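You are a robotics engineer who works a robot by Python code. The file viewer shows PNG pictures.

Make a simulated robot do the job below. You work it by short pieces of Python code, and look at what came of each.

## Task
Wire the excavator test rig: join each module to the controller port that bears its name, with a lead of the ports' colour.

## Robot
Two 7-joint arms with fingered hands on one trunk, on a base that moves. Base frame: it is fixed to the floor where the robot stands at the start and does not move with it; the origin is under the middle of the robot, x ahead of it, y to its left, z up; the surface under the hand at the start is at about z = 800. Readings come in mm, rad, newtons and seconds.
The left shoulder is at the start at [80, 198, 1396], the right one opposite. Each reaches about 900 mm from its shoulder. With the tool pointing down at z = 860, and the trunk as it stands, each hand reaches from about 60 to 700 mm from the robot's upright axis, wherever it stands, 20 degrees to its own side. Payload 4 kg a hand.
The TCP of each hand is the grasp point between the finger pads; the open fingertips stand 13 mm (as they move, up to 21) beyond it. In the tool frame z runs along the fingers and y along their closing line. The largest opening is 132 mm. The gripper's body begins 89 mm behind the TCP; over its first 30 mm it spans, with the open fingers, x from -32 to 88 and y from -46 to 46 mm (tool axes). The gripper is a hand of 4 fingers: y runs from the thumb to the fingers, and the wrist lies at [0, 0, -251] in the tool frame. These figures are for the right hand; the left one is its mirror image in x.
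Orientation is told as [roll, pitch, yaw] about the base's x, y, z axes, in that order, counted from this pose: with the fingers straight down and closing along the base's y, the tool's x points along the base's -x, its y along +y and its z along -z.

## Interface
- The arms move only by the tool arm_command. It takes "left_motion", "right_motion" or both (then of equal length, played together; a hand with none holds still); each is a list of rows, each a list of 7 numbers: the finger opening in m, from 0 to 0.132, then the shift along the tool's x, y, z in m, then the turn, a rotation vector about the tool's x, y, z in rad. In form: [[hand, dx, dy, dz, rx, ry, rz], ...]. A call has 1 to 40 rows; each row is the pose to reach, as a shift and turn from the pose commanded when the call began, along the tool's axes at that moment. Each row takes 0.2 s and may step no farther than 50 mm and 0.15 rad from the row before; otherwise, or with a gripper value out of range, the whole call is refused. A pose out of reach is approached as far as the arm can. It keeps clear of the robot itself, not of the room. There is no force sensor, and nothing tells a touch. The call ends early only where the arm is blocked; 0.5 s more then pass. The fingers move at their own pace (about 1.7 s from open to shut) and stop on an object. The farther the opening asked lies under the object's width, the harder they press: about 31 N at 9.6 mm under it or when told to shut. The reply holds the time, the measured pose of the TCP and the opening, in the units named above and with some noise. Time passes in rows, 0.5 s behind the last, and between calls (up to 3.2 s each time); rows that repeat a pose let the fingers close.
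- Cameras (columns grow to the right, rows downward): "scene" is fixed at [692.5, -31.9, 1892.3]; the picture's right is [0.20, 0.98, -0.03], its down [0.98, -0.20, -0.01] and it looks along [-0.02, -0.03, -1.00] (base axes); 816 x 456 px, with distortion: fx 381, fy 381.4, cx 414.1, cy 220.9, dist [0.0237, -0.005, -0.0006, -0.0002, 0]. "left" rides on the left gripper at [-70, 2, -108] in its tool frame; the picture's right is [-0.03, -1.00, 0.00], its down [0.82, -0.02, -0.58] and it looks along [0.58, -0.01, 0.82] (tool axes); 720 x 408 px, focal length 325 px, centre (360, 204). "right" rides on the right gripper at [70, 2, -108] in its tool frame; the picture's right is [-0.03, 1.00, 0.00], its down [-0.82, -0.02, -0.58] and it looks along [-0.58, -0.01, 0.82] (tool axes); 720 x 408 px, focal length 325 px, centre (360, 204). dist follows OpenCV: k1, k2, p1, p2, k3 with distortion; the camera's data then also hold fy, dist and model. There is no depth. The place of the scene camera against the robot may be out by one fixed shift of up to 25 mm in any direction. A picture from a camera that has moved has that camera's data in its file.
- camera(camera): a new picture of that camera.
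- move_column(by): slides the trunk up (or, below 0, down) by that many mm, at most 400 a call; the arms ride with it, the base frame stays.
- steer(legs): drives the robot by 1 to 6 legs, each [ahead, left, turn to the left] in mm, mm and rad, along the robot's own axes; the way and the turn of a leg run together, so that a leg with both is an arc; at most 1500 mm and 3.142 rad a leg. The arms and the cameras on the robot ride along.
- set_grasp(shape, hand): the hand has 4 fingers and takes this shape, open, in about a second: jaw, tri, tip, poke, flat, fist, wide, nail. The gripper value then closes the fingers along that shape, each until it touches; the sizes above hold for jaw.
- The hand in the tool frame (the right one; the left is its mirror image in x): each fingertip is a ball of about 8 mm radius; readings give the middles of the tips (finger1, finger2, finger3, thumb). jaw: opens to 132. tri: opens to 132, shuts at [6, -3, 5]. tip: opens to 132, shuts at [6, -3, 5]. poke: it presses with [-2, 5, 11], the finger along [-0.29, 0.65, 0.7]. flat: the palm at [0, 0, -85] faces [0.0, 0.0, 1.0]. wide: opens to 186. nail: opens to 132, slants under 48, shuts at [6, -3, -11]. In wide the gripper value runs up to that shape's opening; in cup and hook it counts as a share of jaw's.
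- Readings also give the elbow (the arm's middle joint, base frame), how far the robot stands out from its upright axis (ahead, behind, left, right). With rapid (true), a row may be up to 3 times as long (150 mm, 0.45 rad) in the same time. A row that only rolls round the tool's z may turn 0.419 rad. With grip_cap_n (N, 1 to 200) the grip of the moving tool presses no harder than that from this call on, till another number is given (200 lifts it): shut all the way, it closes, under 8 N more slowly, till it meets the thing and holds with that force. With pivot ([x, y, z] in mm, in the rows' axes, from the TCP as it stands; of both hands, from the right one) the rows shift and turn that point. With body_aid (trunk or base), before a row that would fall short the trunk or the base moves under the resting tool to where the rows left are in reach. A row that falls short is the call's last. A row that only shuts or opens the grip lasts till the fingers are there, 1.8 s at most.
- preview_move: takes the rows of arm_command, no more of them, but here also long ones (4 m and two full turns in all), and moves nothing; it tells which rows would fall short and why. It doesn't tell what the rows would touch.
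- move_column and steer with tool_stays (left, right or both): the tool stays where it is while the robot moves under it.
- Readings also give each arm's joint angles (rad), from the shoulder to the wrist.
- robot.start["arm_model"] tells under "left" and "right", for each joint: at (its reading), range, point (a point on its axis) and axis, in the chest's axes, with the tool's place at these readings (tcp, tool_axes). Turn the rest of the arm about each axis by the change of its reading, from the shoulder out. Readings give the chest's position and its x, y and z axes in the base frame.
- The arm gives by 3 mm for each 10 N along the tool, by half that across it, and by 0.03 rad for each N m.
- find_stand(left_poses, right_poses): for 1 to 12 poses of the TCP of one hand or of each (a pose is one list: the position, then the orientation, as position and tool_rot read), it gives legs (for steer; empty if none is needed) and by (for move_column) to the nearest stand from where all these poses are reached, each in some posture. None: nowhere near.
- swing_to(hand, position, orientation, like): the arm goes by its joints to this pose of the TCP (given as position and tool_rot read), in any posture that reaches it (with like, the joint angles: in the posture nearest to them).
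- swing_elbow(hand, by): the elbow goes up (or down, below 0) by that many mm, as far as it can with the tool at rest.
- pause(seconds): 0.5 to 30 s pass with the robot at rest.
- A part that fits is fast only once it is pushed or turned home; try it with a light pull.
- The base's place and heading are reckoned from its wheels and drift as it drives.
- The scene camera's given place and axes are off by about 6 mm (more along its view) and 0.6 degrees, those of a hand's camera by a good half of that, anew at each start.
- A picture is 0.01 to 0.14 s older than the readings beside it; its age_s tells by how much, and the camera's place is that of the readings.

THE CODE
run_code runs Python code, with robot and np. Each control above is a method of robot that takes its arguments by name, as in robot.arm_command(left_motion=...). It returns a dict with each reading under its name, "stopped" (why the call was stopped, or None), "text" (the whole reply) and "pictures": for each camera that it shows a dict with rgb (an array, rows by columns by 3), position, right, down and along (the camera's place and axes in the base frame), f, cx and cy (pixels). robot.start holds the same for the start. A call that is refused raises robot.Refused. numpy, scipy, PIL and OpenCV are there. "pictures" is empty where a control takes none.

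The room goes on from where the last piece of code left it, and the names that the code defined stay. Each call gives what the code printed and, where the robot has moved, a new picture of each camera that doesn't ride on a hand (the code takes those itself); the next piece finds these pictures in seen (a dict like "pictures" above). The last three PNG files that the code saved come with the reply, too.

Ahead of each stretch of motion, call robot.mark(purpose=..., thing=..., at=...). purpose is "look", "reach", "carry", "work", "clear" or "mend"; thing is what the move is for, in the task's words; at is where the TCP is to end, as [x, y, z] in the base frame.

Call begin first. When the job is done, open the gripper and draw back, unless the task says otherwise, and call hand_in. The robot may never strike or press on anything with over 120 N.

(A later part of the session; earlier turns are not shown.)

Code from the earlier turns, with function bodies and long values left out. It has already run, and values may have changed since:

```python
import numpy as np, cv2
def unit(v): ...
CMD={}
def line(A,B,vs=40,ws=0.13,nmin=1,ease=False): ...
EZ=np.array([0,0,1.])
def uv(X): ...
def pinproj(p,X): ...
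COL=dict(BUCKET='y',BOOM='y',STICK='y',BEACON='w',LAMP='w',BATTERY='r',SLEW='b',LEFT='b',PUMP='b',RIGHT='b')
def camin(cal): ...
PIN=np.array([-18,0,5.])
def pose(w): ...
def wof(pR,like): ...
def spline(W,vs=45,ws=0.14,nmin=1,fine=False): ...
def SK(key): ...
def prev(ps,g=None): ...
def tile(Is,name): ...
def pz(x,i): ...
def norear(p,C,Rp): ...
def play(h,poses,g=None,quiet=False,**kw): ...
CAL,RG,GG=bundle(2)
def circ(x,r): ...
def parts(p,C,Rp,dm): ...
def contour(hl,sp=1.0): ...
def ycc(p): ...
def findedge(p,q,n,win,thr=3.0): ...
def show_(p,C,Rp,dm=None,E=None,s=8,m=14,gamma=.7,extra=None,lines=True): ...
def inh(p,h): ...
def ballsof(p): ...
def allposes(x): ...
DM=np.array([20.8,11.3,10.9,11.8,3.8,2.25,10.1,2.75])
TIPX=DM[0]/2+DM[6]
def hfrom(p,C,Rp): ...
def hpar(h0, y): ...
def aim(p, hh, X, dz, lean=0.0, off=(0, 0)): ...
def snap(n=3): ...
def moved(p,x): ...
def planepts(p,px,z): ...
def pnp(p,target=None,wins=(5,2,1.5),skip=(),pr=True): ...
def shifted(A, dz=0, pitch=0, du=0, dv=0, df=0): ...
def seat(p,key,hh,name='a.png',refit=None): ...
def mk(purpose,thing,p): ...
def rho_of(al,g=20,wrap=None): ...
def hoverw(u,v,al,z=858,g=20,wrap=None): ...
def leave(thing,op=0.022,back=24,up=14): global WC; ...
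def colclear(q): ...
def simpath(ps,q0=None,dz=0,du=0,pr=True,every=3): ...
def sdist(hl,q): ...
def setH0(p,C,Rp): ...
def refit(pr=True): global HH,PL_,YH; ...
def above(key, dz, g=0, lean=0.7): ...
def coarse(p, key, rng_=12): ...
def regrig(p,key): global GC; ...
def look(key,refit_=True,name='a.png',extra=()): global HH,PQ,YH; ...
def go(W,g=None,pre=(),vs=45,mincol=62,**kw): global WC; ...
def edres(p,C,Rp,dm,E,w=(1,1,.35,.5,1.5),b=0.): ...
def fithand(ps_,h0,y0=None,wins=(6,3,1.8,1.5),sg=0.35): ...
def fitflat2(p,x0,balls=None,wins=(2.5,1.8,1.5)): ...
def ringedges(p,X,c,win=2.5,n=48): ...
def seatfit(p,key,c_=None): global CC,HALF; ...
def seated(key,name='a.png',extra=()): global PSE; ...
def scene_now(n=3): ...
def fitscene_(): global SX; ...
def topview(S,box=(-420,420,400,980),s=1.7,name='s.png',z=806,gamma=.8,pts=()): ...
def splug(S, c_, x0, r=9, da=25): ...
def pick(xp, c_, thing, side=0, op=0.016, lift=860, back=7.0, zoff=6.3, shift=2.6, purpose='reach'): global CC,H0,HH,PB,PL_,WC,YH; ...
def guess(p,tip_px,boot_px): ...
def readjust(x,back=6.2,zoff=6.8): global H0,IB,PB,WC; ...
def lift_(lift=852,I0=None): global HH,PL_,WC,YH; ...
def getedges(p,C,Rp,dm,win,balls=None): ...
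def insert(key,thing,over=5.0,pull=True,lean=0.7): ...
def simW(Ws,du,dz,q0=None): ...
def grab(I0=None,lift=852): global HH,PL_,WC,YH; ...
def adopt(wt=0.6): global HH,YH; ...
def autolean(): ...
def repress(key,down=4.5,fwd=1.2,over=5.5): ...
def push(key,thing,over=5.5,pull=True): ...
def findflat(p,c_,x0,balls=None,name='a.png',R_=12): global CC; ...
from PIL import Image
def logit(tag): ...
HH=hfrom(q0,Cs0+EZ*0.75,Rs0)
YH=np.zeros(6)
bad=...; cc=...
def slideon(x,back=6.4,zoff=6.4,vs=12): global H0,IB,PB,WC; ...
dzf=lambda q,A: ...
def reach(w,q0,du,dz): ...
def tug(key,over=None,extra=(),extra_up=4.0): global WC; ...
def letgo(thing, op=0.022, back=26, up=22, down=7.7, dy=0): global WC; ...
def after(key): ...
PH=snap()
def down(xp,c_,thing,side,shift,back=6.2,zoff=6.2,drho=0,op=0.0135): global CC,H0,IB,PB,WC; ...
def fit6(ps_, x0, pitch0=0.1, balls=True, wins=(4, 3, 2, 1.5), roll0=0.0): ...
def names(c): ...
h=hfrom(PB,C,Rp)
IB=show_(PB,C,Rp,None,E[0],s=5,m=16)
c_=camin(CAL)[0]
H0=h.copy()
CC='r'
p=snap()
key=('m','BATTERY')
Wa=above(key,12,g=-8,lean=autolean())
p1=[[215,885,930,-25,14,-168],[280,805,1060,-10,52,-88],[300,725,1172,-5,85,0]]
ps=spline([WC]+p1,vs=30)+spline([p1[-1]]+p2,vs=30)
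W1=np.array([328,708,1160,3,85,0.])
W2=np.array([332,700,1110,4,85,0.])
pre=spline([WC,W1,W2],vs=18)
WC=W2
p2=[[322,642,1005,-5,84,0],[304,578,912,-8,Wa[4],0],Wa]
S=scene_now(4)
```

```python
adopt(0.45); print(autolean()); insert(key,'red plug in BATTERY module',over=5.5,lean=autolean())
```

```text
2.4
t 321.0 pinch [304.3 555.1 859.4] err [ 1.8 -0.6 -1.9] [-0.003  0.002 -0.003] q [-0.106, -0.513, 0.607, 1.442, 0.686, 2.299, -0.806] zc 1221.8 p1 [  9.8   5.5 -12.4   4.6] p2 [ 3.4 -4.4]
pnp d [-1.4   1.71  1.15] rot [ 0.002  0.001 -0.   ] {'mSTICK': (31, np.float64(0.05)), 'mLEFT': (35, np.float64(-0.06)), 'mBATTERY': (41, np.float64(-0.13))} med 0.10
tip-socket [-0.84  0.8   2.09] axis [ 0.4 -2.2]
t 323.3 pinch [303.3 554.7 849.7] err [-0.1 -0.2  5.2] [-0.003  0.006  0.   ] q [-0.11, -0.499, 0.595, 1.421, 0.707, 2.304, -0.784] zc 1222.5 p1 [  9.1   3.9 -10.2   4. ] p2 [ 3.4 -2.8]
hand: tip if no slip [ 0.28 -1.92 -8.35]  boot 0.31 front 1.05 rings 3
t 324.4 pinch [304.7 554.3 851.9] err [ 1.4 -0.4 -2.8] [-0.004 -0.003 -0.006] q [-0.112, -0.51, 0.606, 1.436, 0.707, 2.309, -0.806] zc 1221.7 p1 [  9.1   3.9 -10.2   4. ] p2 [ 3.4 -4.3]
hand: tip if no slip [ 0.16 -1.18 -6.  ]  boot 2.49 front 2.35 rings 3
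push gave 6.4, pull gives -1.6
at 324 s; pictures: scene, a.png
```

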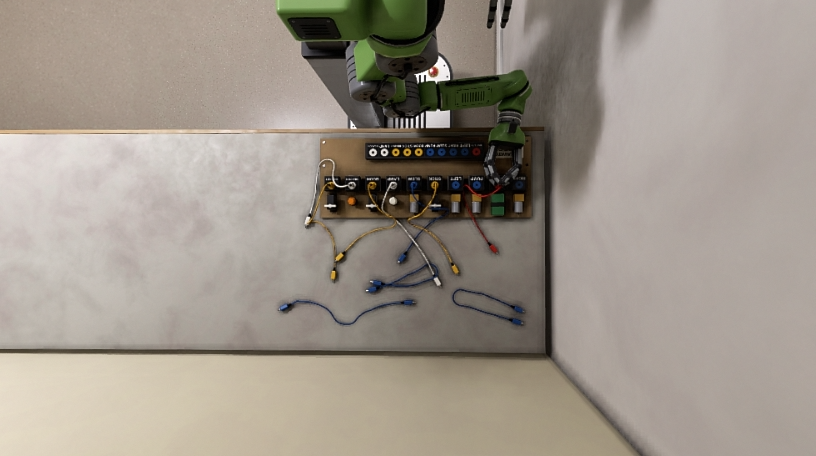

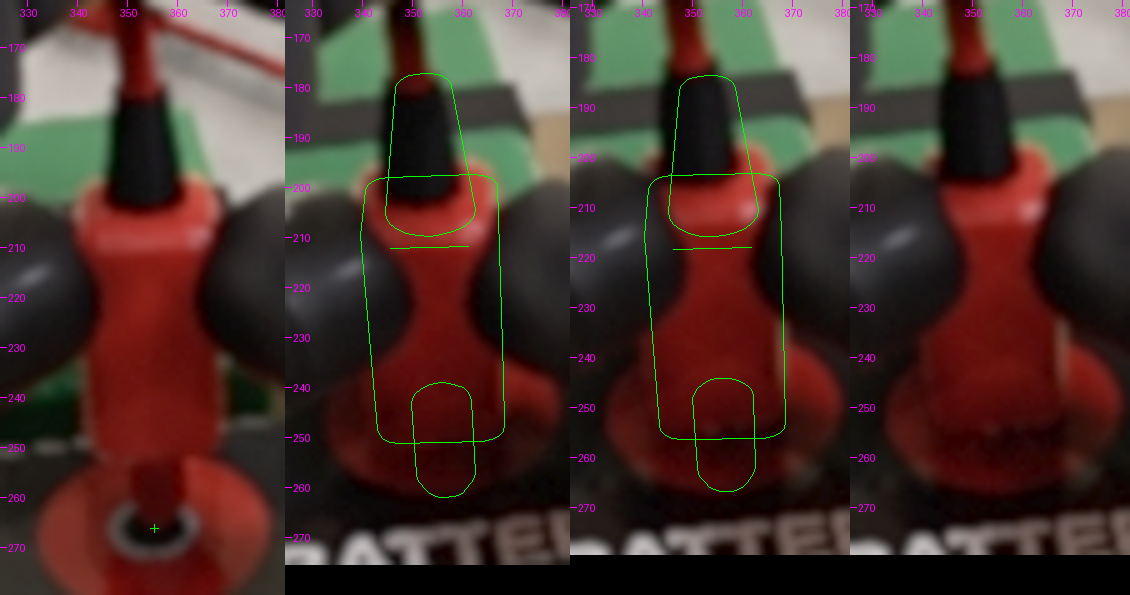

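```python
def letgo(thing,op=0.022,back=26,up=22,down=7.7,fwd=0.):
    global WC
    A=CMD['right']; B=shifted(A,-down,df=fwd); play('right',[shifted(A,-down*.55,df=fwd),B],quiet=True,grip_cap_n=200)
    N=shifted(B,3.2); E=shifted(N,up,1.5,df=-back); mk('clear',thing,E[0])
    play('right',[N],op,quiet=True,grip_cap_n=200)
    play('right',[shifted(N,up*.25,.5,df=-back*.4),E],op); WC=wof(E,[0,0,0,0,90,0])
letgo('red plug in BATTERY module',fwd=1.2,down=8.5); I=after(key)
xb=splug(S,'b',np.array([365,905,66.]),r=5,da=15); print(xb)
Wh=hoverw(*xb,z=846,g=20,wrap=False); r=Wh[5]
path=[[305,565,955,-5,70,r*.06],[315,750,950,10,30,r*.6],Wh]
ps=spline([WC]+path); print(len(ps),simpath(ps,every=4)[1:],prev(ps)); I.save('a.png')
S=scene_now(4); topview(S,(100,450,400,800),2.4,'s.png')
```

```text
t 327.0 pinch [308.2 529.2 870. ] err [ 1.3 -1.1 -1.5] [ 0.    -0.002  0.002] q [-0.195, -0.525, 0.66, 1.468, 0.613, 2.45, -0.965] zc 1221.0 p1 [ 19.1   4.8 -19.1   4.8] p2 [ 18.7 -19.6]
free plug: boot 2.01 front 0.15
[364. 905.  66.]
0 [-0.17 -0.58  0.72  1.57  0.69  2.4  -1.01] dq 0.11 col 78 elb [ 36. 336. 919.] wr [339. 284. 928.] 
4 [ 0.23 -0.6   0.9   1.96  1.33  2.21 -1.14] dq 0.17 col 48 elb [ 56. 328. 933.] wr [ 307.  388. 1100.] 
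8 [ 0.69 -0.37  0.89  1.92  1.77  2.29 -1.03] dq 0.10 col 86 elb [109. 365. 937.] wr [ 283.  508. 1146.] 
12 [ 0.98 -0.03  0.88  1.57  1.92  2.54 -0.86] dq 0.12 col 137 elb [149. 451. 969.] wr [ 276.  640. 1175.] 
16 [ 1.1   0.52  0.49  1.12  2.1   2.53 -0.41] dq 0.17 col 174 elb [ 179.  549. 1017.] wr [ 306.  796. 1149.] 
19 [ 1.12  1.16 -0.07  0.57  2.45  2.05  0.18] dq 0.19 col 204 elb [ 207.  618. 1109.] wr [ 341.  895. 1102.] 
20 (np.int64(0), np.float64(48.185331106585714), np.float64(919.1295466996945)) True
at 327 s; pictures: scene, a.png, s.png
```

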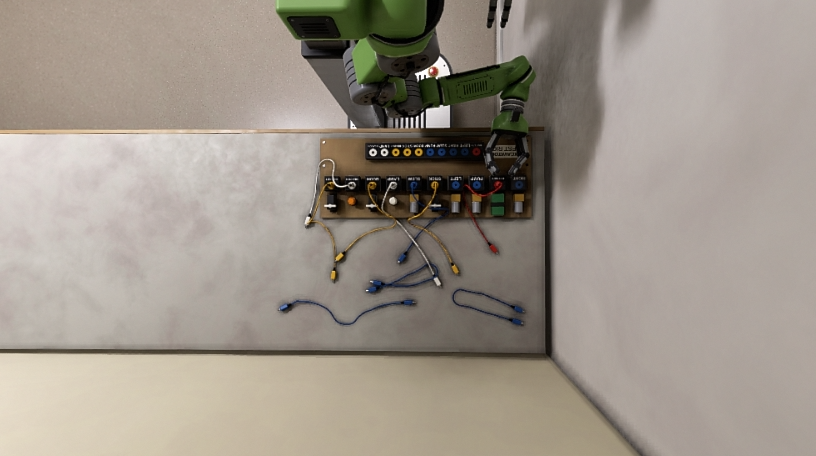

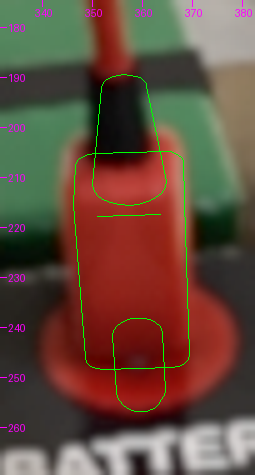

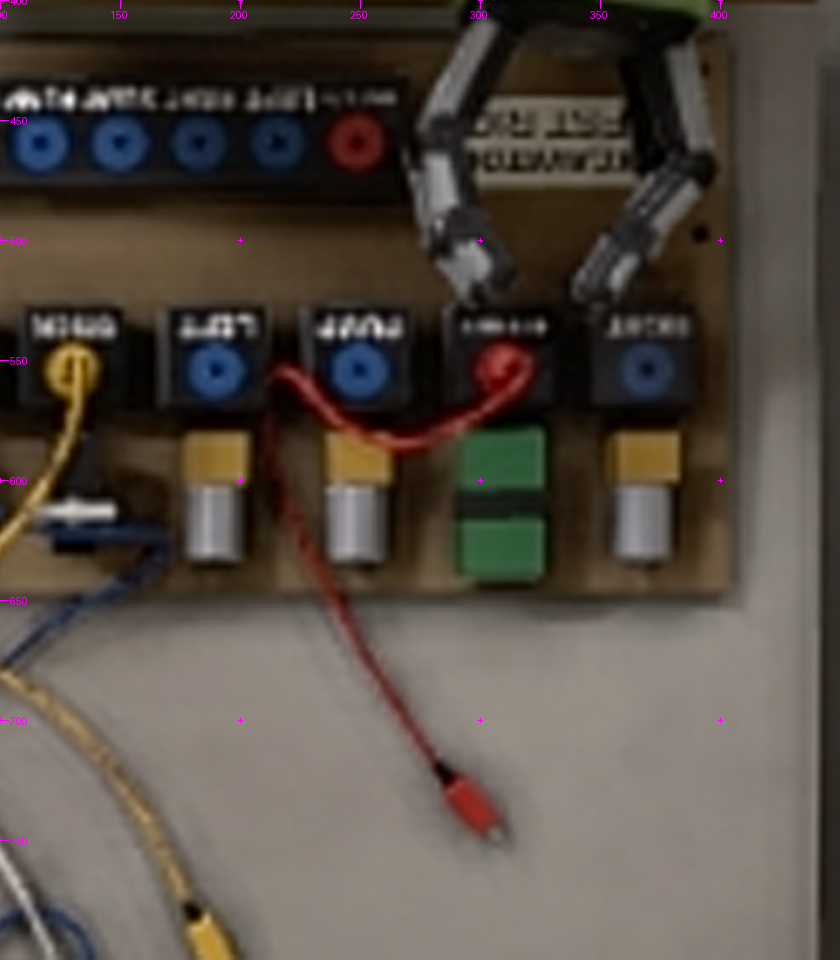

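```python
p=snap(12); q,Cs,Rs,z,gap=seatfit(p,key); print(z,gap, list(q['rings']))
im=p['rgb'].astype(float)
def crop(a,box,s=9,lo=None,hi=None):
    x0,y0,x1,y1=box; c=a[y0:y1,x0:x1]; lo=c.min() if lo is None else lo; hi=c.max() if hi is None else hi
    return Image.fromarray((np.clip((c-lo)/(hi-lo),0,1)**.7*255).astype('uint8')).convert('RGB').resize(((x1-x0)*s,(y1-y0)*s),Image.BICUBIC)
Y=im@[.299,.587,.114]
tile([crop(im,(330,180,390,265)),crop(Y,(330,180,390,265),lo=10,hi=110)],'a.png')
print(pinproj(q,np.array([SK(key)+Rs[:,2]*DM[2]/2+EZ*h for h in (0,1.2,2.2,3.2,22,24)])))
print(Y[238:258,352:362].mean(1).round(0))
```

```text
2.0399959047650826 -1.0658141036401503e-14 [('m', 'STICK'), ('m', 'BATTERY'), ('c', 'RIGHT')]
[[359.133 249.838]
 [359.041 248.199]
 [358.964 246.823]
 [358.886 245.437]
 [357.324 217.577]
 [357.145 214.394]]
[37. 35. 33. 31. 29. 28. 26. 23. 22. 22. 24. 27. 32. 36. 40. 45. 49. 49. 39. 23.]
at 327 s; pictures: a.png
```

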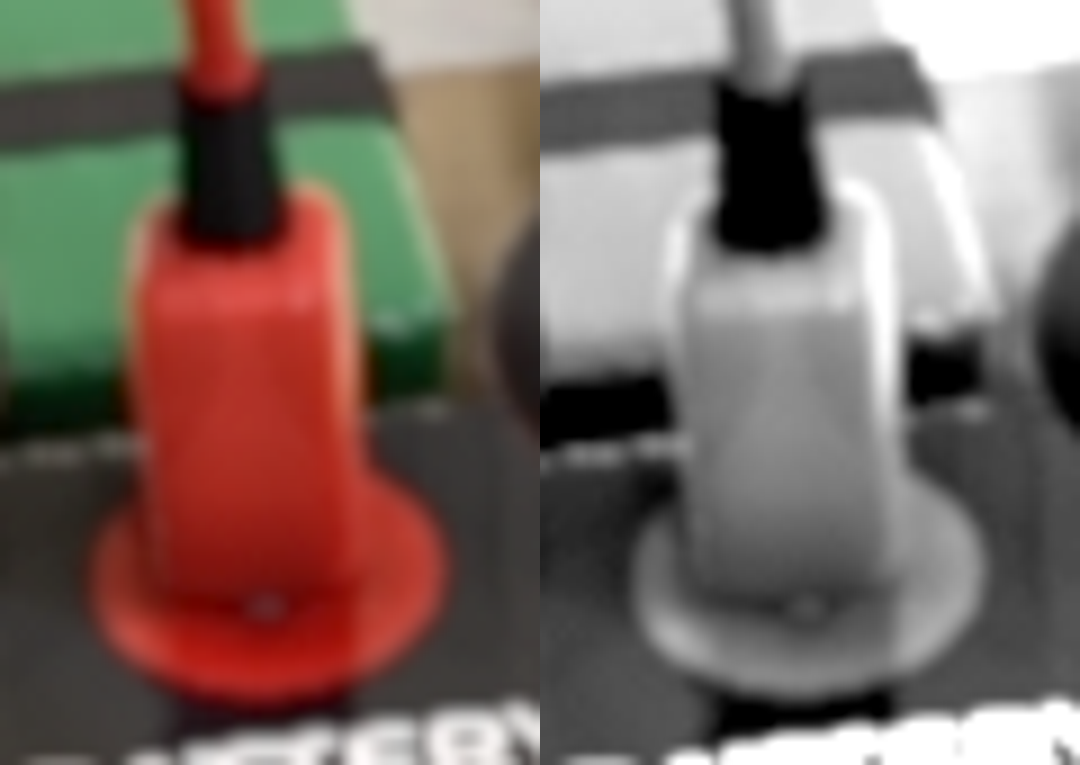

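```python
def regrip(key,thing,proud=1.5,op=0.018,pitch=-1.0,fwd=0.):
    global PQ,HH,H0,YH,WC,CC
    CC=COL[key[1]]; p=snap(4); PQ=seatfit(p,key)[0]; pT,RT=PQ['tool']; A=CMD['right']
    f=unit([RT[0,2],RT[1,2],0]); tgt=SK(key)+EZ*(TIPX-8.9+proud+5.4)-f*(1.0-fwd); d=uv(tgt-(pT+RT@PIN))
    B=shifted(A,d[2],pitch,d[0],d[1]); M=shifted(B,max(2,-d[2]*.2),0,df=-10)
    mk('mend',thing,B[0]); play('right',line(A,M,vs=16,ws=.1)+[B],op); WC=wof(B,[0,0,0,0,90,0])
    PQ=seatfit(snap(4),key)[0]; pT,RT=PQ['tool']; e=uv(pT+RT@PIN-tgt); print('off',e.round(2))
    yv=unit(RT[:,1]*[1,1,0]); Rs=np.stack([-EZ,yv,np.cross(-EZ,yv)],1); HH=hfrom(PQ,SK(key)+EZ*(TIPX-8.9+proud),Rs); H0=HH.copy(); YH=np.zeros(6)
    return e
def press(key,thing,e,proud=1.5,over=5.5):
    A=shifted(CMD['right'],0,0,-e[0],-e[1]); mk('work',thing,shifted(A,-proud-over)[0])
    play('right',[A,A],0.002,grip_cap_n=12,quiet=True)
    play('right',[shifted(A,-(proud+over+.8)*t,pp) for t,pp in((.1,0),(.4,.3),(.7,.6),(1,.9))],0.002,grip_cap_n=200)
    return seated(key)
e=regrip(key,'red plug in BATTERY module',proud=2.0); seated(key)
```

```text
t 328.1 pinch [305.8 554.3 851.3] err [ 1.7 -0.7 -0.5] [-0.004 -0.002  0.003] q [-0.11, -0.506, 0.604, 1.438, 0.719, 2.302, -0.796] zc 1221.0 p1 [ 16.9   4.4 -16.1   5.4] p2 [ 17.3 -16.4]
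off [-0.01 -0.44  0.43]
hand: tip if no slip [-0.   -0.01 -6.91]  boot 1.98 front 2.60 rings 4
at 328 s; pictures: scene, a.png
```

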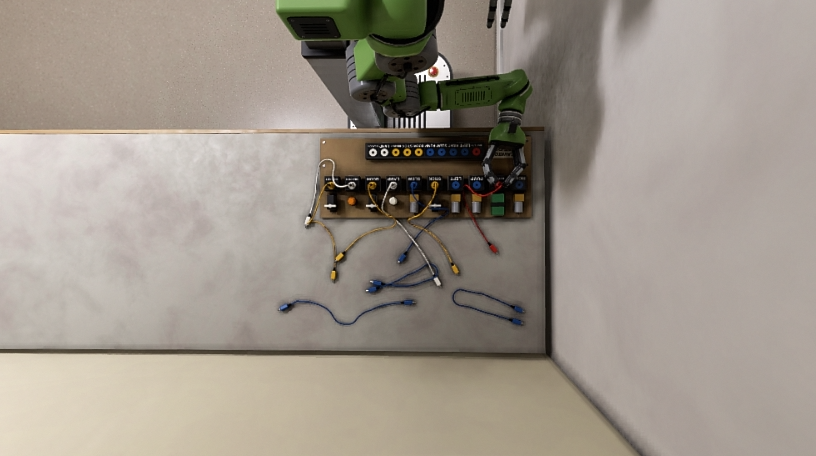

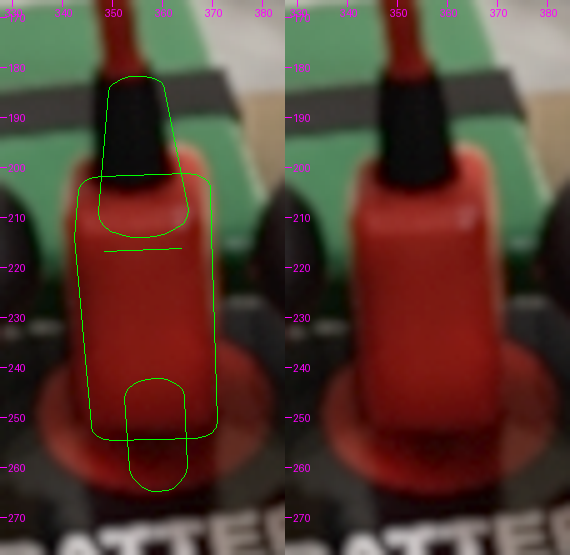

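```python
r_=press(key,'red plug in BATTERY module',e+[-0.7,-0.6,0],proud=2.0,over=6.0); print(dzf(seatfit(PSE,key)[0],CMD['right'])-dzf(PQ,PQ['cmd']))
```

```text
t 330.0 pinch [307.4 554.8 848.7] err [ 2.4 -1.6  5.6] [0.    0.012 0.011] q [-0.105, -0.499, 0.597, 1.433, 0.735, 2.286, -0.775] zc 1222.5 p1 [11.5  5.6 -9.4  4. ] p2 [ 4.  -4.1]
hand: tip if no slip [ 1.38  0.65 -8.25]  boot -0.28 front 1.00 rings 3
7.452249010795413
at 330 s; pictures: scene, a.png
```

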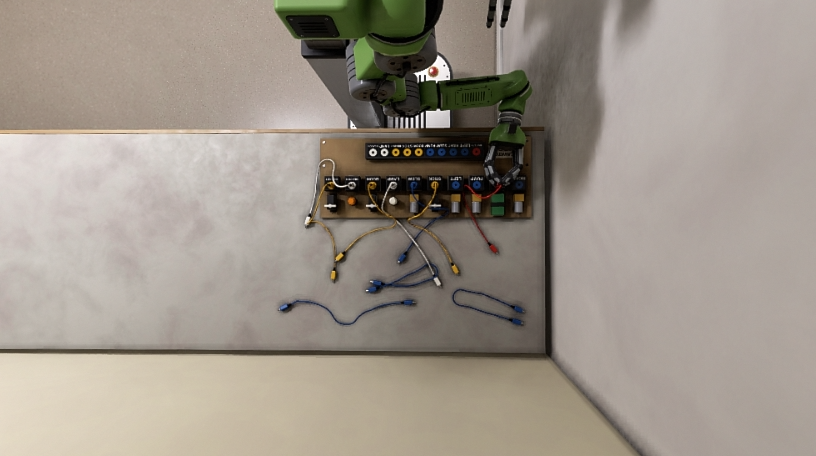

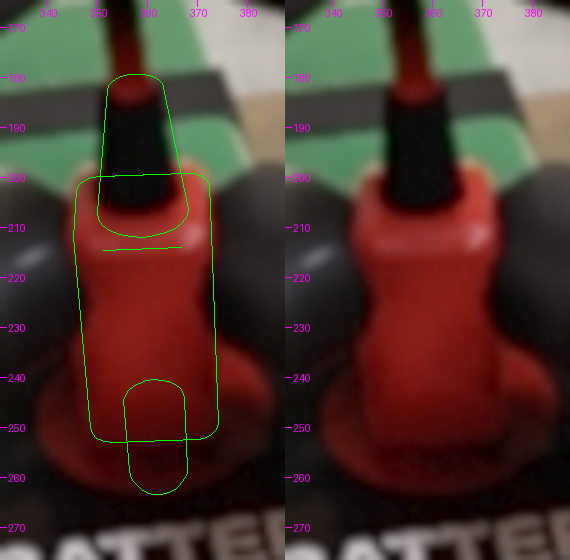

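```python
z=tug(key,extra_up=3.5)
```

```text
t 331.0 pinch [307.5 556.4 851.3] err [ 2.7  0.3 -2.6] [-0.004 -0.004  0.001] q [-0.106, -0.511, 0.611, 1.454, 0.74, 2.292, -0.801] zc 1221.1 p1 [11.9  5.1 -9.6  5.5] p2 [ 3.8 -5. ]
hand: tip if no slip [ 0.96  1.25 -6.65]  boot 1.43 front 2.15 rings 3
push gave 7.5, pull gives -1.9
at 331 s; pictures: scene, a.png
```

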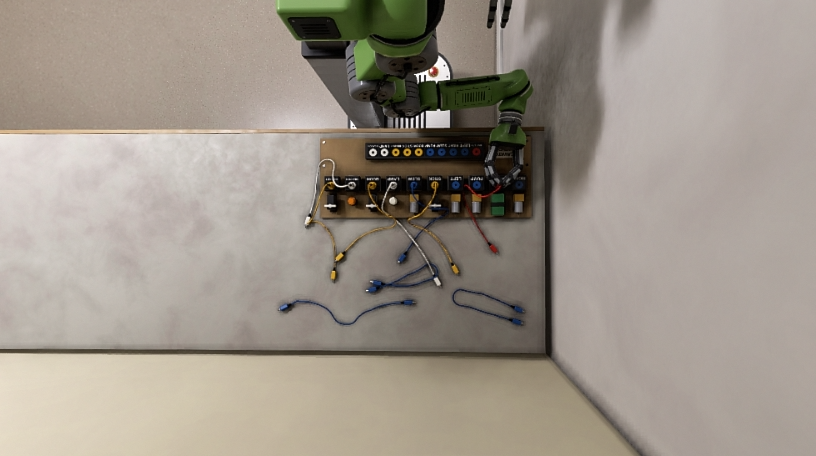

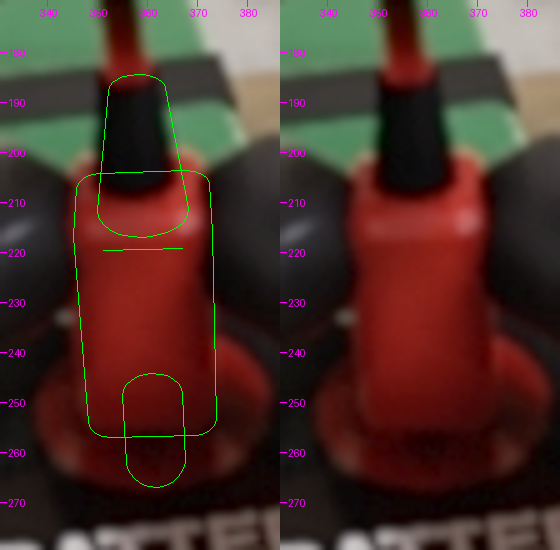

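```python
letgo('red plug in BATTERY module',fwd=0,down=8.8); I=after(key); p=snap(8); tile([I,crop(p['rgb'].astype(float),(330,180,390,265),6)],'a.png')
```

```text
t 333.3 pinch [308.8 529.7 869.9] err [ 0.4 -0.8 -0.4] [ 0.002  0.003 -0.002] q [-0.197, -0.529, 0.668, 1.477, 0.628, 2.452, -0.977] zc 1221.5 p1 [ 19.    5.6 -18.3   6. ] p2 [ 19.  -19.4]
free plug: boot 0.20 front -2.05
at 333 s; pictures: scene, a.png
```

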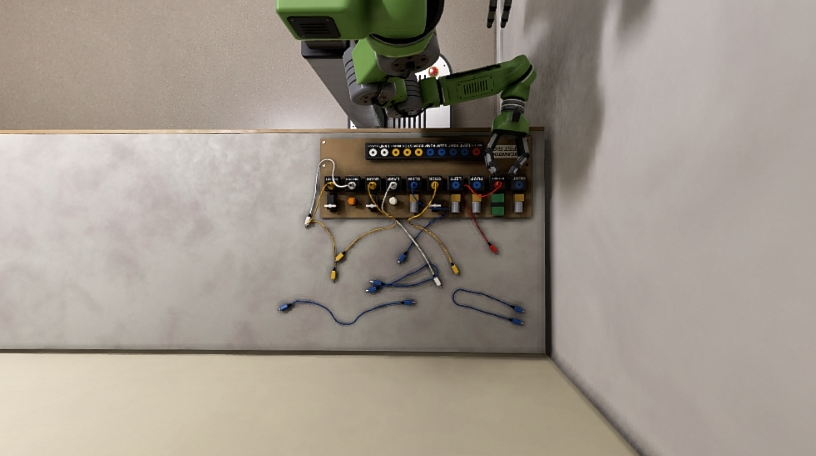

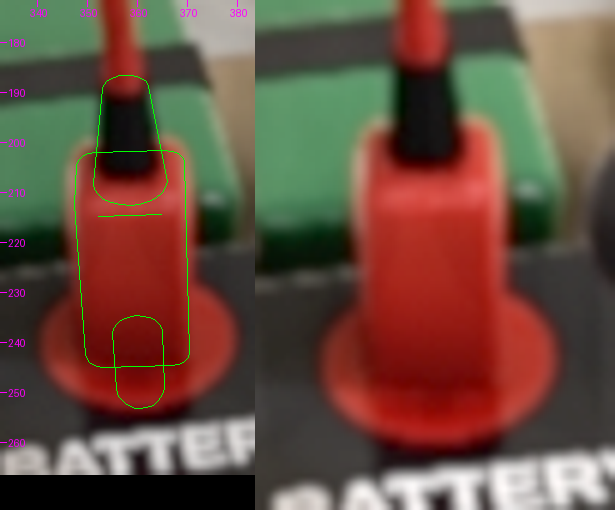

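```python
r=Wh[5]
path=[[312,570,948,-5,82,r*.04],[320,700,965,0,58,r*.3],[330,815,925,10,24,r*.7],Wh]
ps=spline([WC]+path); q_,bad,cc,le=simpath(ps,every=3); assert cc>52 and not bad
mk('reach','blue lead',pose(Wh)[0]); go(path,0.018,mincol=52)
PH=snap(); xp=findflat(PH,'b',xb,R_=8)
```

```text
0 [-0.17 -0.56  0.71  1.55  0.68  2.38 -0.99] dq 0.08 col 78 elb [ 38. 336. 919.] wr [341. 285. 922.] 
3 [ 0.15 -0.61  0.82  1.86  1.2   1.98 -0.91] dq 0.19 col 52 elb [ 42. 328. 927.] wr [ 324.  370. 1042.] 
6 [ 0.49 -0.47  0.86  1.88  1.63  1.9  -0.84] dq 0.12 col 67 elb [ 85. 341. 930.] wr [ 312.  462. 1098.] 
9 [ 0.75 -0.27  0.89  1.75  1.89  2.06 -0.8 ] dq 0.08 col 101 elb [126. 387. 944.] wr [ 300.  551. 1138.] 
12 [ 0.94 -0.05  0.88  1.53  2.03  2.26 -0.69] dq 0.08 col 134 elb [149. 443. 967.] wr [ 293.  638. 1156.] 
15 [ 1.05  0.24  0.76  1.23  2.11  2.4  -0.49] dq 0.11 col 157 elb [166. 506. 999.] wr [ 296.  735. 1157.] 
18 [ 1.11  0.69  0.41  0.85  2.27  2.31 -0.13] dq 0.18 col 184 elb [ 189.  576. 1049.] wr [ 321.  842. 1128.] 
20 [1.12 1.12 0.03 0.5  2.46 2.03 0.19] dq 0.18 col 203 elb [ 207.  619. 1114.] wr [ 341.  895. 1102.] 
Traceback (most recent call last):
  File "code155", line 3, in <module>
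    ps=spline([WC]+path); q_,bad,cc,le=simpath(ps,every=3); assert cc>52 and not bad
                                                                   ^^^^^^^^^^^^^^^^^
AssertionError
at 333 s; pictures: none, as the robot has not moved
```

```python
path=[[314,572,946,-10,84,r*.04],[322,700,962,-5,60,r*.3],[330,815,925,8,24,r*.7],Wh]
ps=spline([WC]+path); q_,bad,cc,le=simpath(ps,pr=False); print(cc); assert cc>52 and not bad
mk('reach','blue lead',pose(Wh)[0]); go(path,0.018,mincol=52)
PH=snap(); xp=findflat(PH,'b',xb,R_=8)
```

```text
62.282542487171064
t 337.8 pinch [357.1 904.4 845.3] err [-0.5  2.3 -0.6] [-0.002  0.005 -0.002] q [1.121, 1.141, 0.005, 0.503, 2.464, 2.028, 0.19] zc 1221.8 p1 [ 17.2   5.2 -15.8   5.5] p2 [ 16.3 -16.5]
plug [366.4 903.5  67.2] edges [105, 30, 23, 12, 6] res 0.40 OK
at 338 s; pictures: scene, a.png
```

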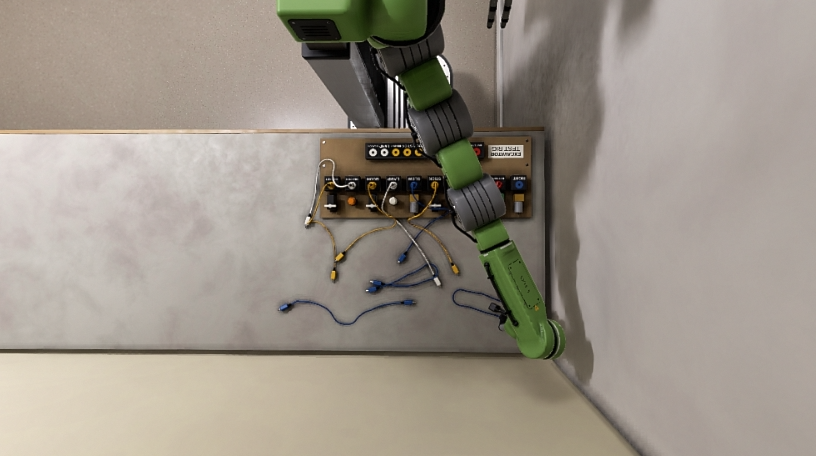

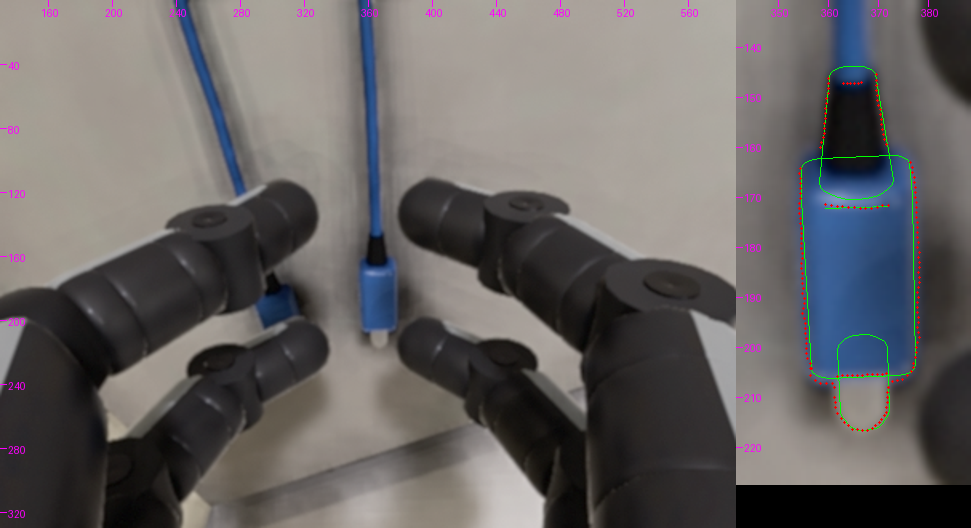

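```python
pick(xp,'b','blue lead',side=0,back=6.0,zoff=6.2,lift=846)
```

```text
t 339.5 pinch [361.6 901.1 810. ] err [ 0.8 -0.3  2.7] [ 0.005 -0.008  0.008] q [1.115, 1.166, -0.084, 0.468, 2.55, 1.868, 0.267] zc 1220.4 p1 [ 14.    4.8 -13.8   4.7] p2 [ 13.2 -12.7]
on table [367.2 903.4  67.7] H0 [-23.3   0.2   7.7] -1.0 zfit 8.6
t 341.8 pinch [361.8 898.7 847.6] err [ 1.  -2.6  1.5] [ 0.003 -0.008  0.008] q [1.115, 1.066, 0.065, 0.569, 2.436, 2.084, 0.154] zc 1221.6 p1 [ 11.6   4.8 -10.5   4.8] p2 [ 6.  -2.6]
in hand [0.07 0.59 0.13] [-0.1 -1.3  1.7] [57, 34, 26, 12, 6]
at 342 s; pictures: scene, a.png
```

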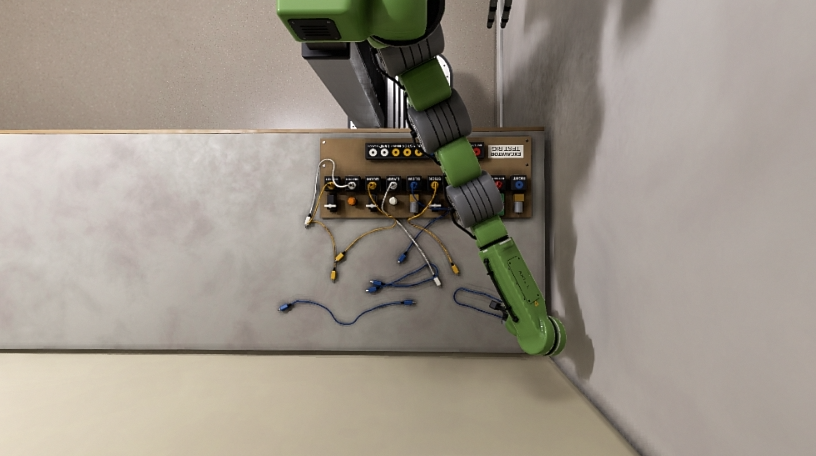

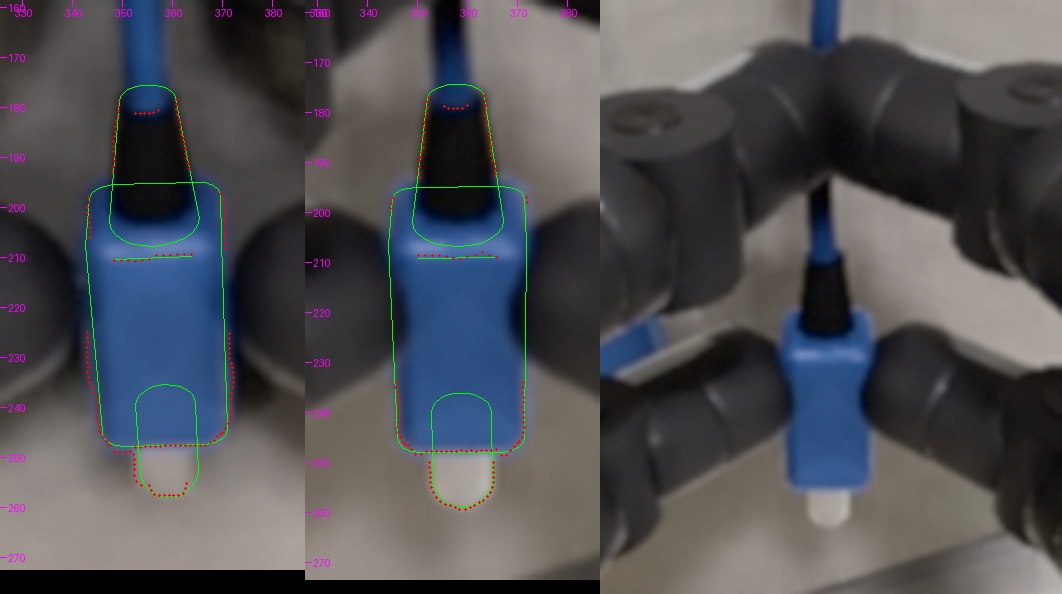

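```python
key=('m','RIGHT'); Wa=above(key,12,g=5,lean=autolean()); print(Wa,WC)
p1=[[345,865,930,18,16,-120],[335,800,1060,12,55,-60],[335,748,1172,6,85,0]]
p2=[[337,735,1112,6,85,0],[348,655,1005,3,84,0],[359,578,912,4,Wa[4],0],Wa]
ps=spline([WC]+p1,vs=30)+spline([p1[-1]]+p2,vs=30); print(len(ps),simpath(ps,every=4)[1:])
mk('carry','blue lead',pose(Wa)[0]); go(p1,vs=28,mincol=55)
S=scene_now(1); topview(S,(100,520,550,1000),1.8,'s.png'); p=snap(1); Image.fromarray(p['rgb']).save('h.png')
```

```text
[362.952 553.579 870.116   5.     91.325   0.   ] [ 360.886  901.205  846.      20.       0.    -132.813]
0 [1.11 0.93 0.19 0.69 2.36 2.2  0.05] dq 0.14 col 196 elb [ 202.  603. 1080.] wr [ 337.  877. 1117.] 
4 [ 1.07  0.36  0.71  1.24  2.12  2.43 -0.42] dq 0.10 col 164 elb [ 175.  529. 1014.] wr [ 294.  749. 1193.] 
8 [ 1.    0.11  0.85  1.54  2.12  2.24 -0.74] dq 0.08 col 149 elb [164. 481. 987.] wr [ 277.  659. 1210.] 
12 [ 0.88 -0.05  0.92  1.74  2.06  2.   -1.05] dq 0.08 col 134 elb [159. 443. 972.] wr [ 279.  588. 1215.] 
16 [ 0.72 -0.15  0.96  1.83  1.93  1.77 -1.37] dq 0.08 col 117 elb [159. 413. 965.] wr [ 292.  531. 1216.] 
20 [ 0.59 -0.21  1.    1.85  1.77  1.59 -1.65] dq 0.04 col 107 elb [159. 394. 964.] wr [ 308.  496. 1212.] 
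24 [ 0.49 -0.37  0.79  1.94  1.64  1.48 -1.33] dq 0.09 col 81 elb [104. 352. 926.] wr [ 316.  464. 1119.] 
28 [ 0.21 -0.46  0.64  1.91  1.29  1.67 -1.06] dq 0.08 col 69 elb [ 61. 331. 912.] wr [ 336.  391. 1034.] 
32 [-0.05 -0.44  0.46  1.73  0.95  1.88 -0.77] dq 0.07 col 81 elb [ 35. 335. 902.] wr [341. 318. 918.] 
34 [-0.13 -0.41  0.41  1.64  0.9   1.97 -0.71] dq 0.03 col 88 elb [ 36. 337. 899.] wr [340. 298. 882.] 
35 (np.int64(0), np.float64(68.56577809013817), np.float64(899.2882191128136))
t 346.6 pinch [ 334.9  743.4 1170.9] err [-0.1 -4.7 -1.1] [-0.006  0.004  0.003] q [0.586, -0.232, 1.009, 1.843, 1.756, 1.58, -1.627] zc 1221.3 p1 [ 11.6   4.8 -10.5   4.8] p2 [ 6. -3.]
at 348 s; pictures: scene, s.png, h.png
```

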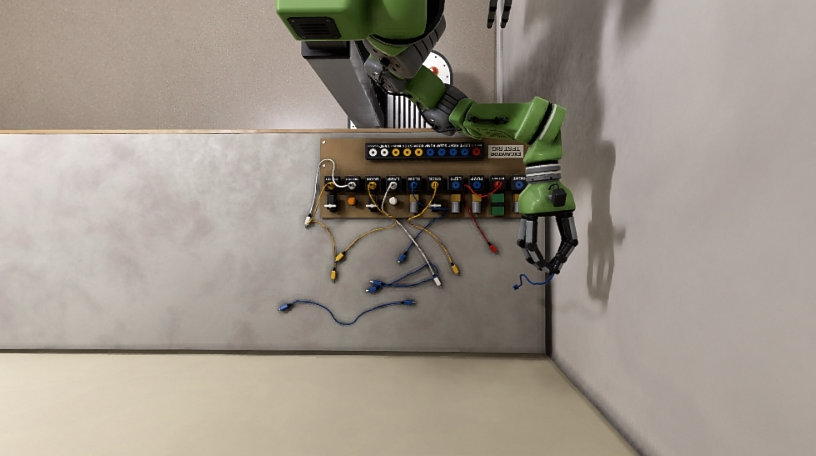

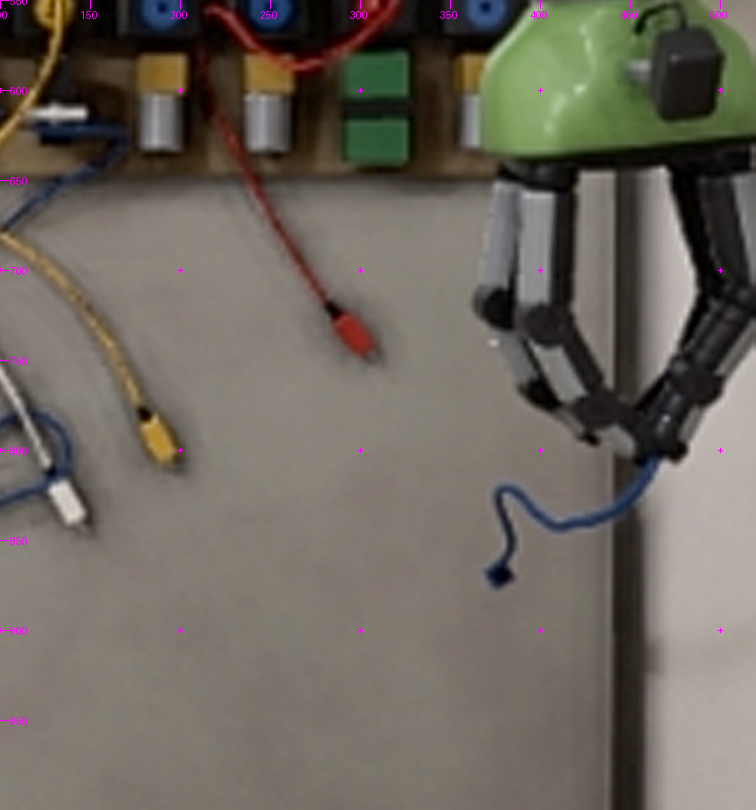

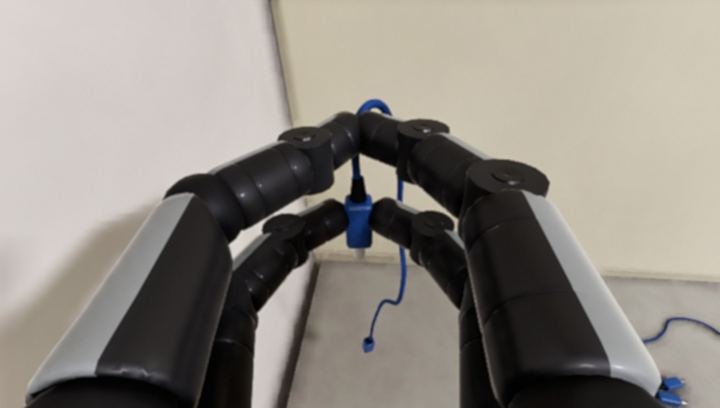

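```python
W2=np.array([335,738,1110,6,85,0.]); pre=spline([WC,W2],vs=18); WC=W2
go(p2[1:],pre=pre,vs=36,mincol=55)
look(key)
S=scene_now(4); topview(S,(-300,450,380,1030),1.6,'s.png')
```

```text
t 355.1 pinch [364.8 552.  868.5] err [ 1.8 -1.6 -1.6] [-0.011  0.002  0.004] q [-0.124, -0.417, 0.44, 1.597, 0.894, 1.976, -0.695] zc 1222.6 p1 [ 11.6   4.8 -10.5   4.8] p2 [ 6. -3.]
pnp d [0.23 0.68 0.84] rot [0.    0.001 0.   ] {'mPUMP': (31, np.float64(-0.03)), 'mRIGHT': (48, np.float64(-0.09))} med 0.05
refit [-0.15  0.54  0.02] [-0.  -0.9  1. ] tip moves [-0.2   0.26  0.09]
tip-socket [ 2.13 -0.88 11.26] axis [1. 0.]
at 355 s; pictures: scene, a.png, s.png
```

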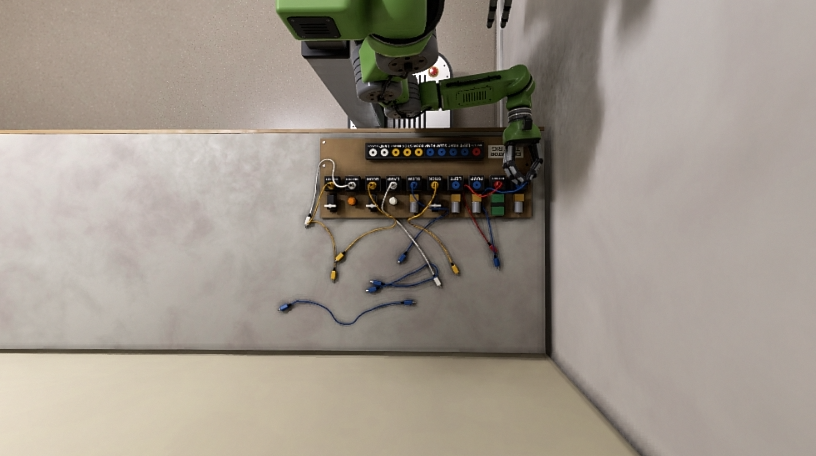

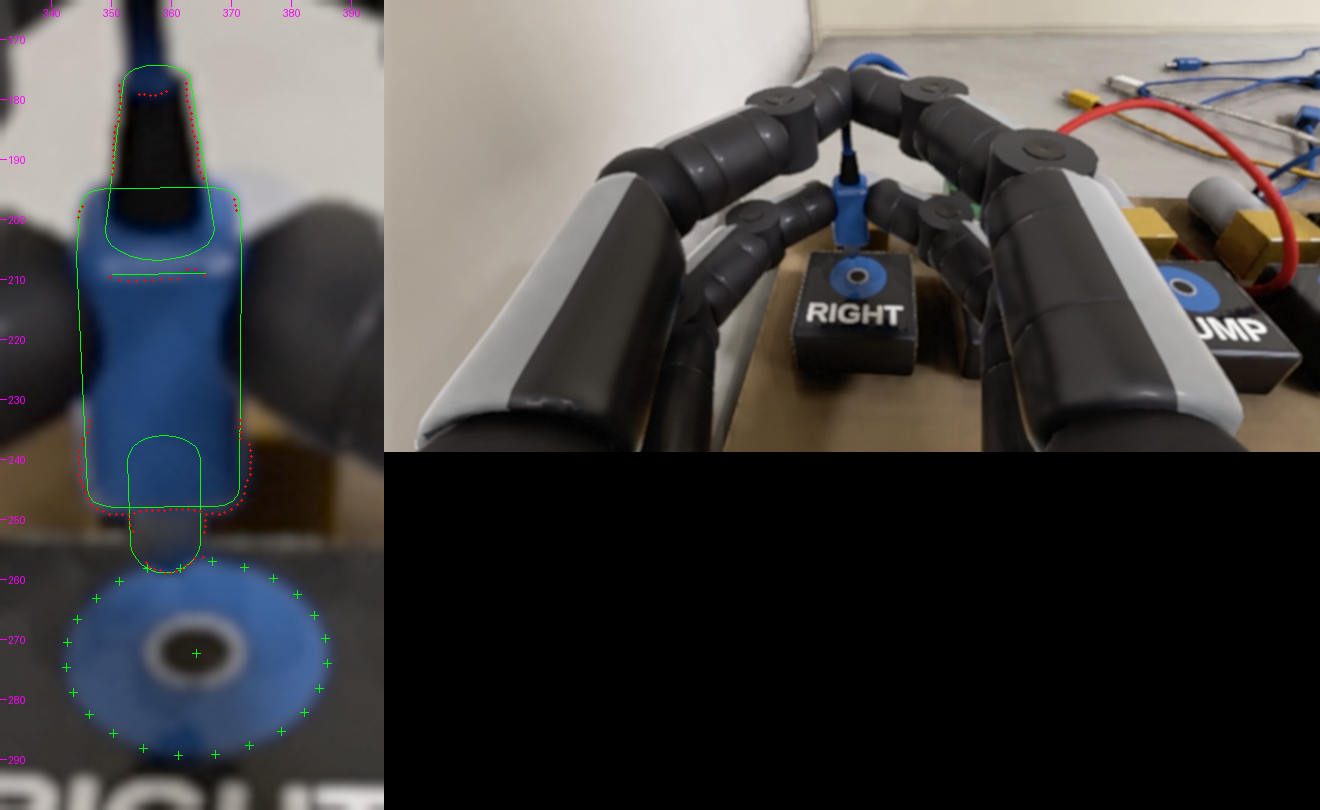

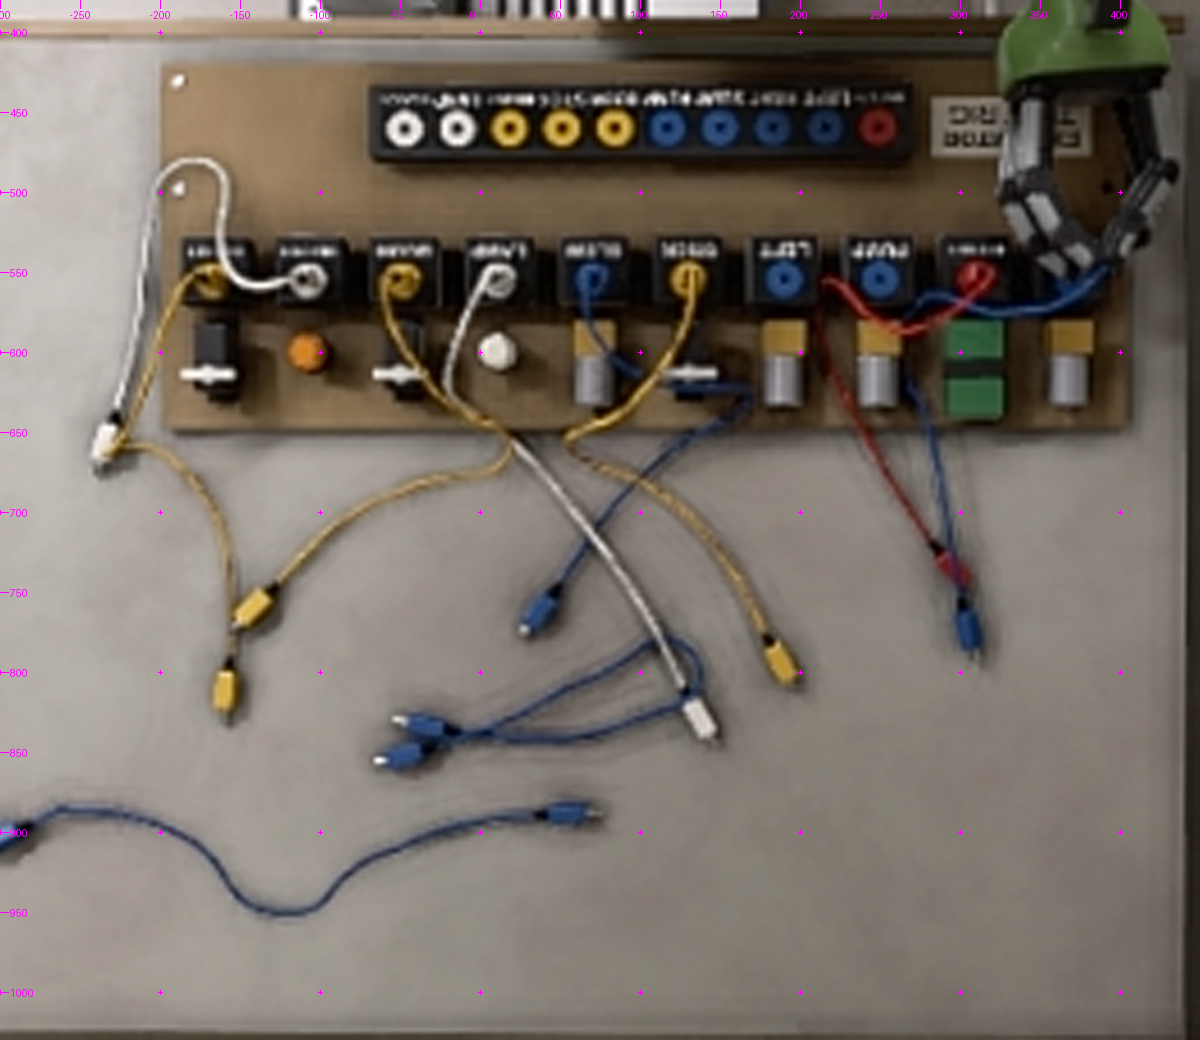

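```python
adopt(); Wa=above(key,12,g=5,lean=autolean()); Wa[:2]+=[-1.5,0.8]
p1=[[360,592,945,5,86,0],[360,690,1080,8,85,0],[368,765,1135,12,85,0],[370,790,1135,12,85,0]]
p2=[[370,785,1098,12,85,0],[364,680,1000,8,84,0],[361,580,912,5,Wa[4],0],Wa]
mk('mend','blue lead',pose(Wa)[0]); go(p1,vs=30,mincol=55)
S=scene_now(1); topview(S,(100,520,550,1000),1.8,'s.png'); p=snap(1); Image.fromarray(p['rgb']).save('h.png')
```

```text
t 359.0 pinch [ 368.9  785.  1133.3] err [-1.1 -5.1 -1.8] [-0.001  0.005  0.001] q [0.693, -0.18, 0.908, 1.763, 2.012, 1.358, -1.527] zc 1219.0 p1 [ 11.6   4.8 -10.5   4.8] p2 [ 6. -3.]
at 360 s; pictures: scene, s.png, h.png
```

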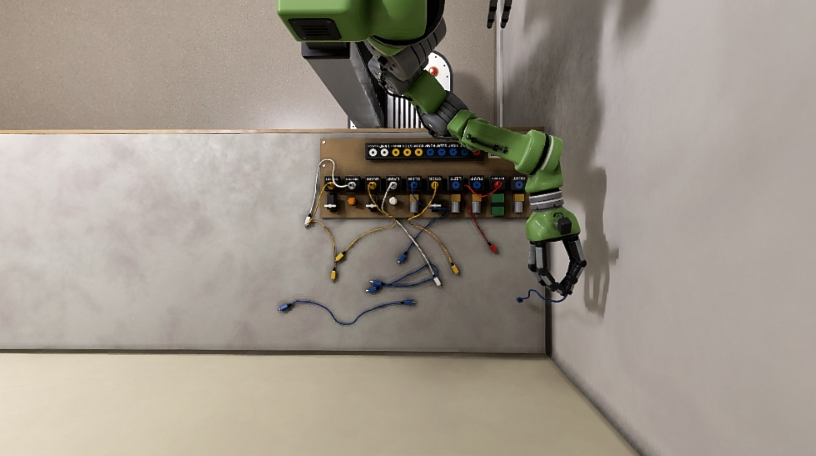

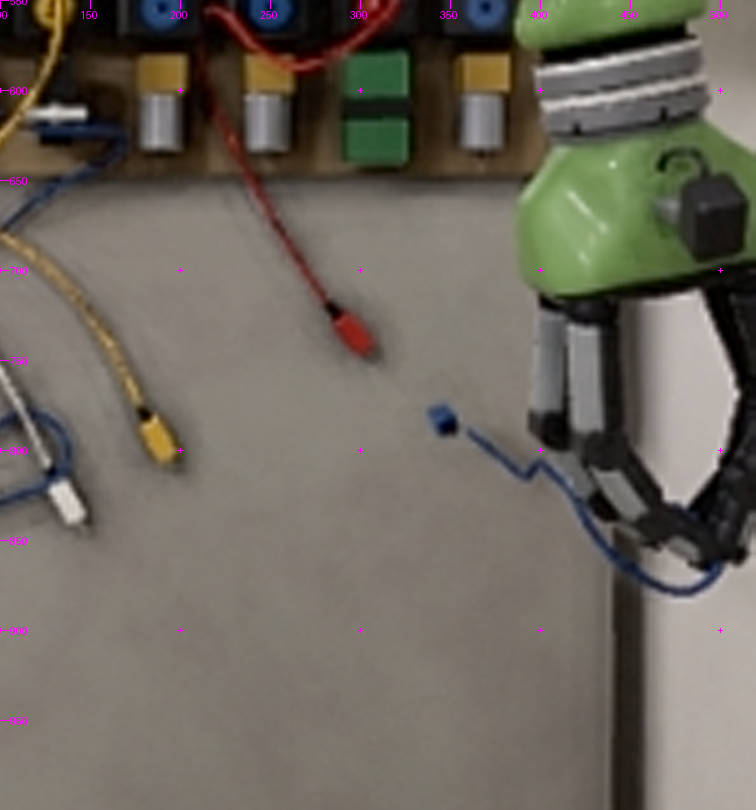

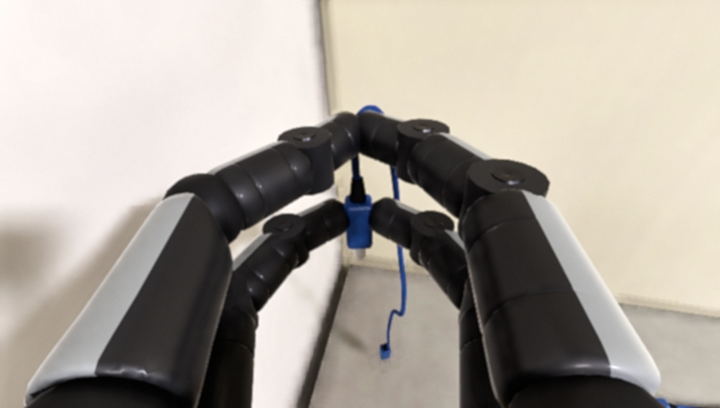

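```python
W2=np.array([369,778,1085,12,85,0.]); pre=spline([WC,W2],vs=18); WC=W2
go(p2[1:],pre=pre,vs=36,mincol=55)
look(key)
S=scene_now(4); topview(S,(100,450,400,900),2,'s.png')
```

```text
t 366.5 pinch [364.  549.4 870.6] err [ 2.3 -5.2  0.3] [0.    0.006 0.001] q [-0.134, -0.424, 0.435, 1.625, 0.894, 1.976, -0.714] zc 1219.7 p1 [ 11.6   4.8 -10.5   4.8] p2 [ 6. -3.]
pnp d [0.45 0.61 0.61] rot [ 0.001  0.    -0.001] {'mPUMP': (27, np.float64(-0.01)), 'mRIGHT': (48, np.float64(-0.09))} med 0.05
refit [-0.3   0.49 -0.06] [ 0.1 -0.7  0.6] tip moves [-0.23  0.11  0.05]
tip-socket [ 1.34 -3.5  13.01] axis [0.2 0.3]
at 368 s; pictures: scene, a.png, s.png
```

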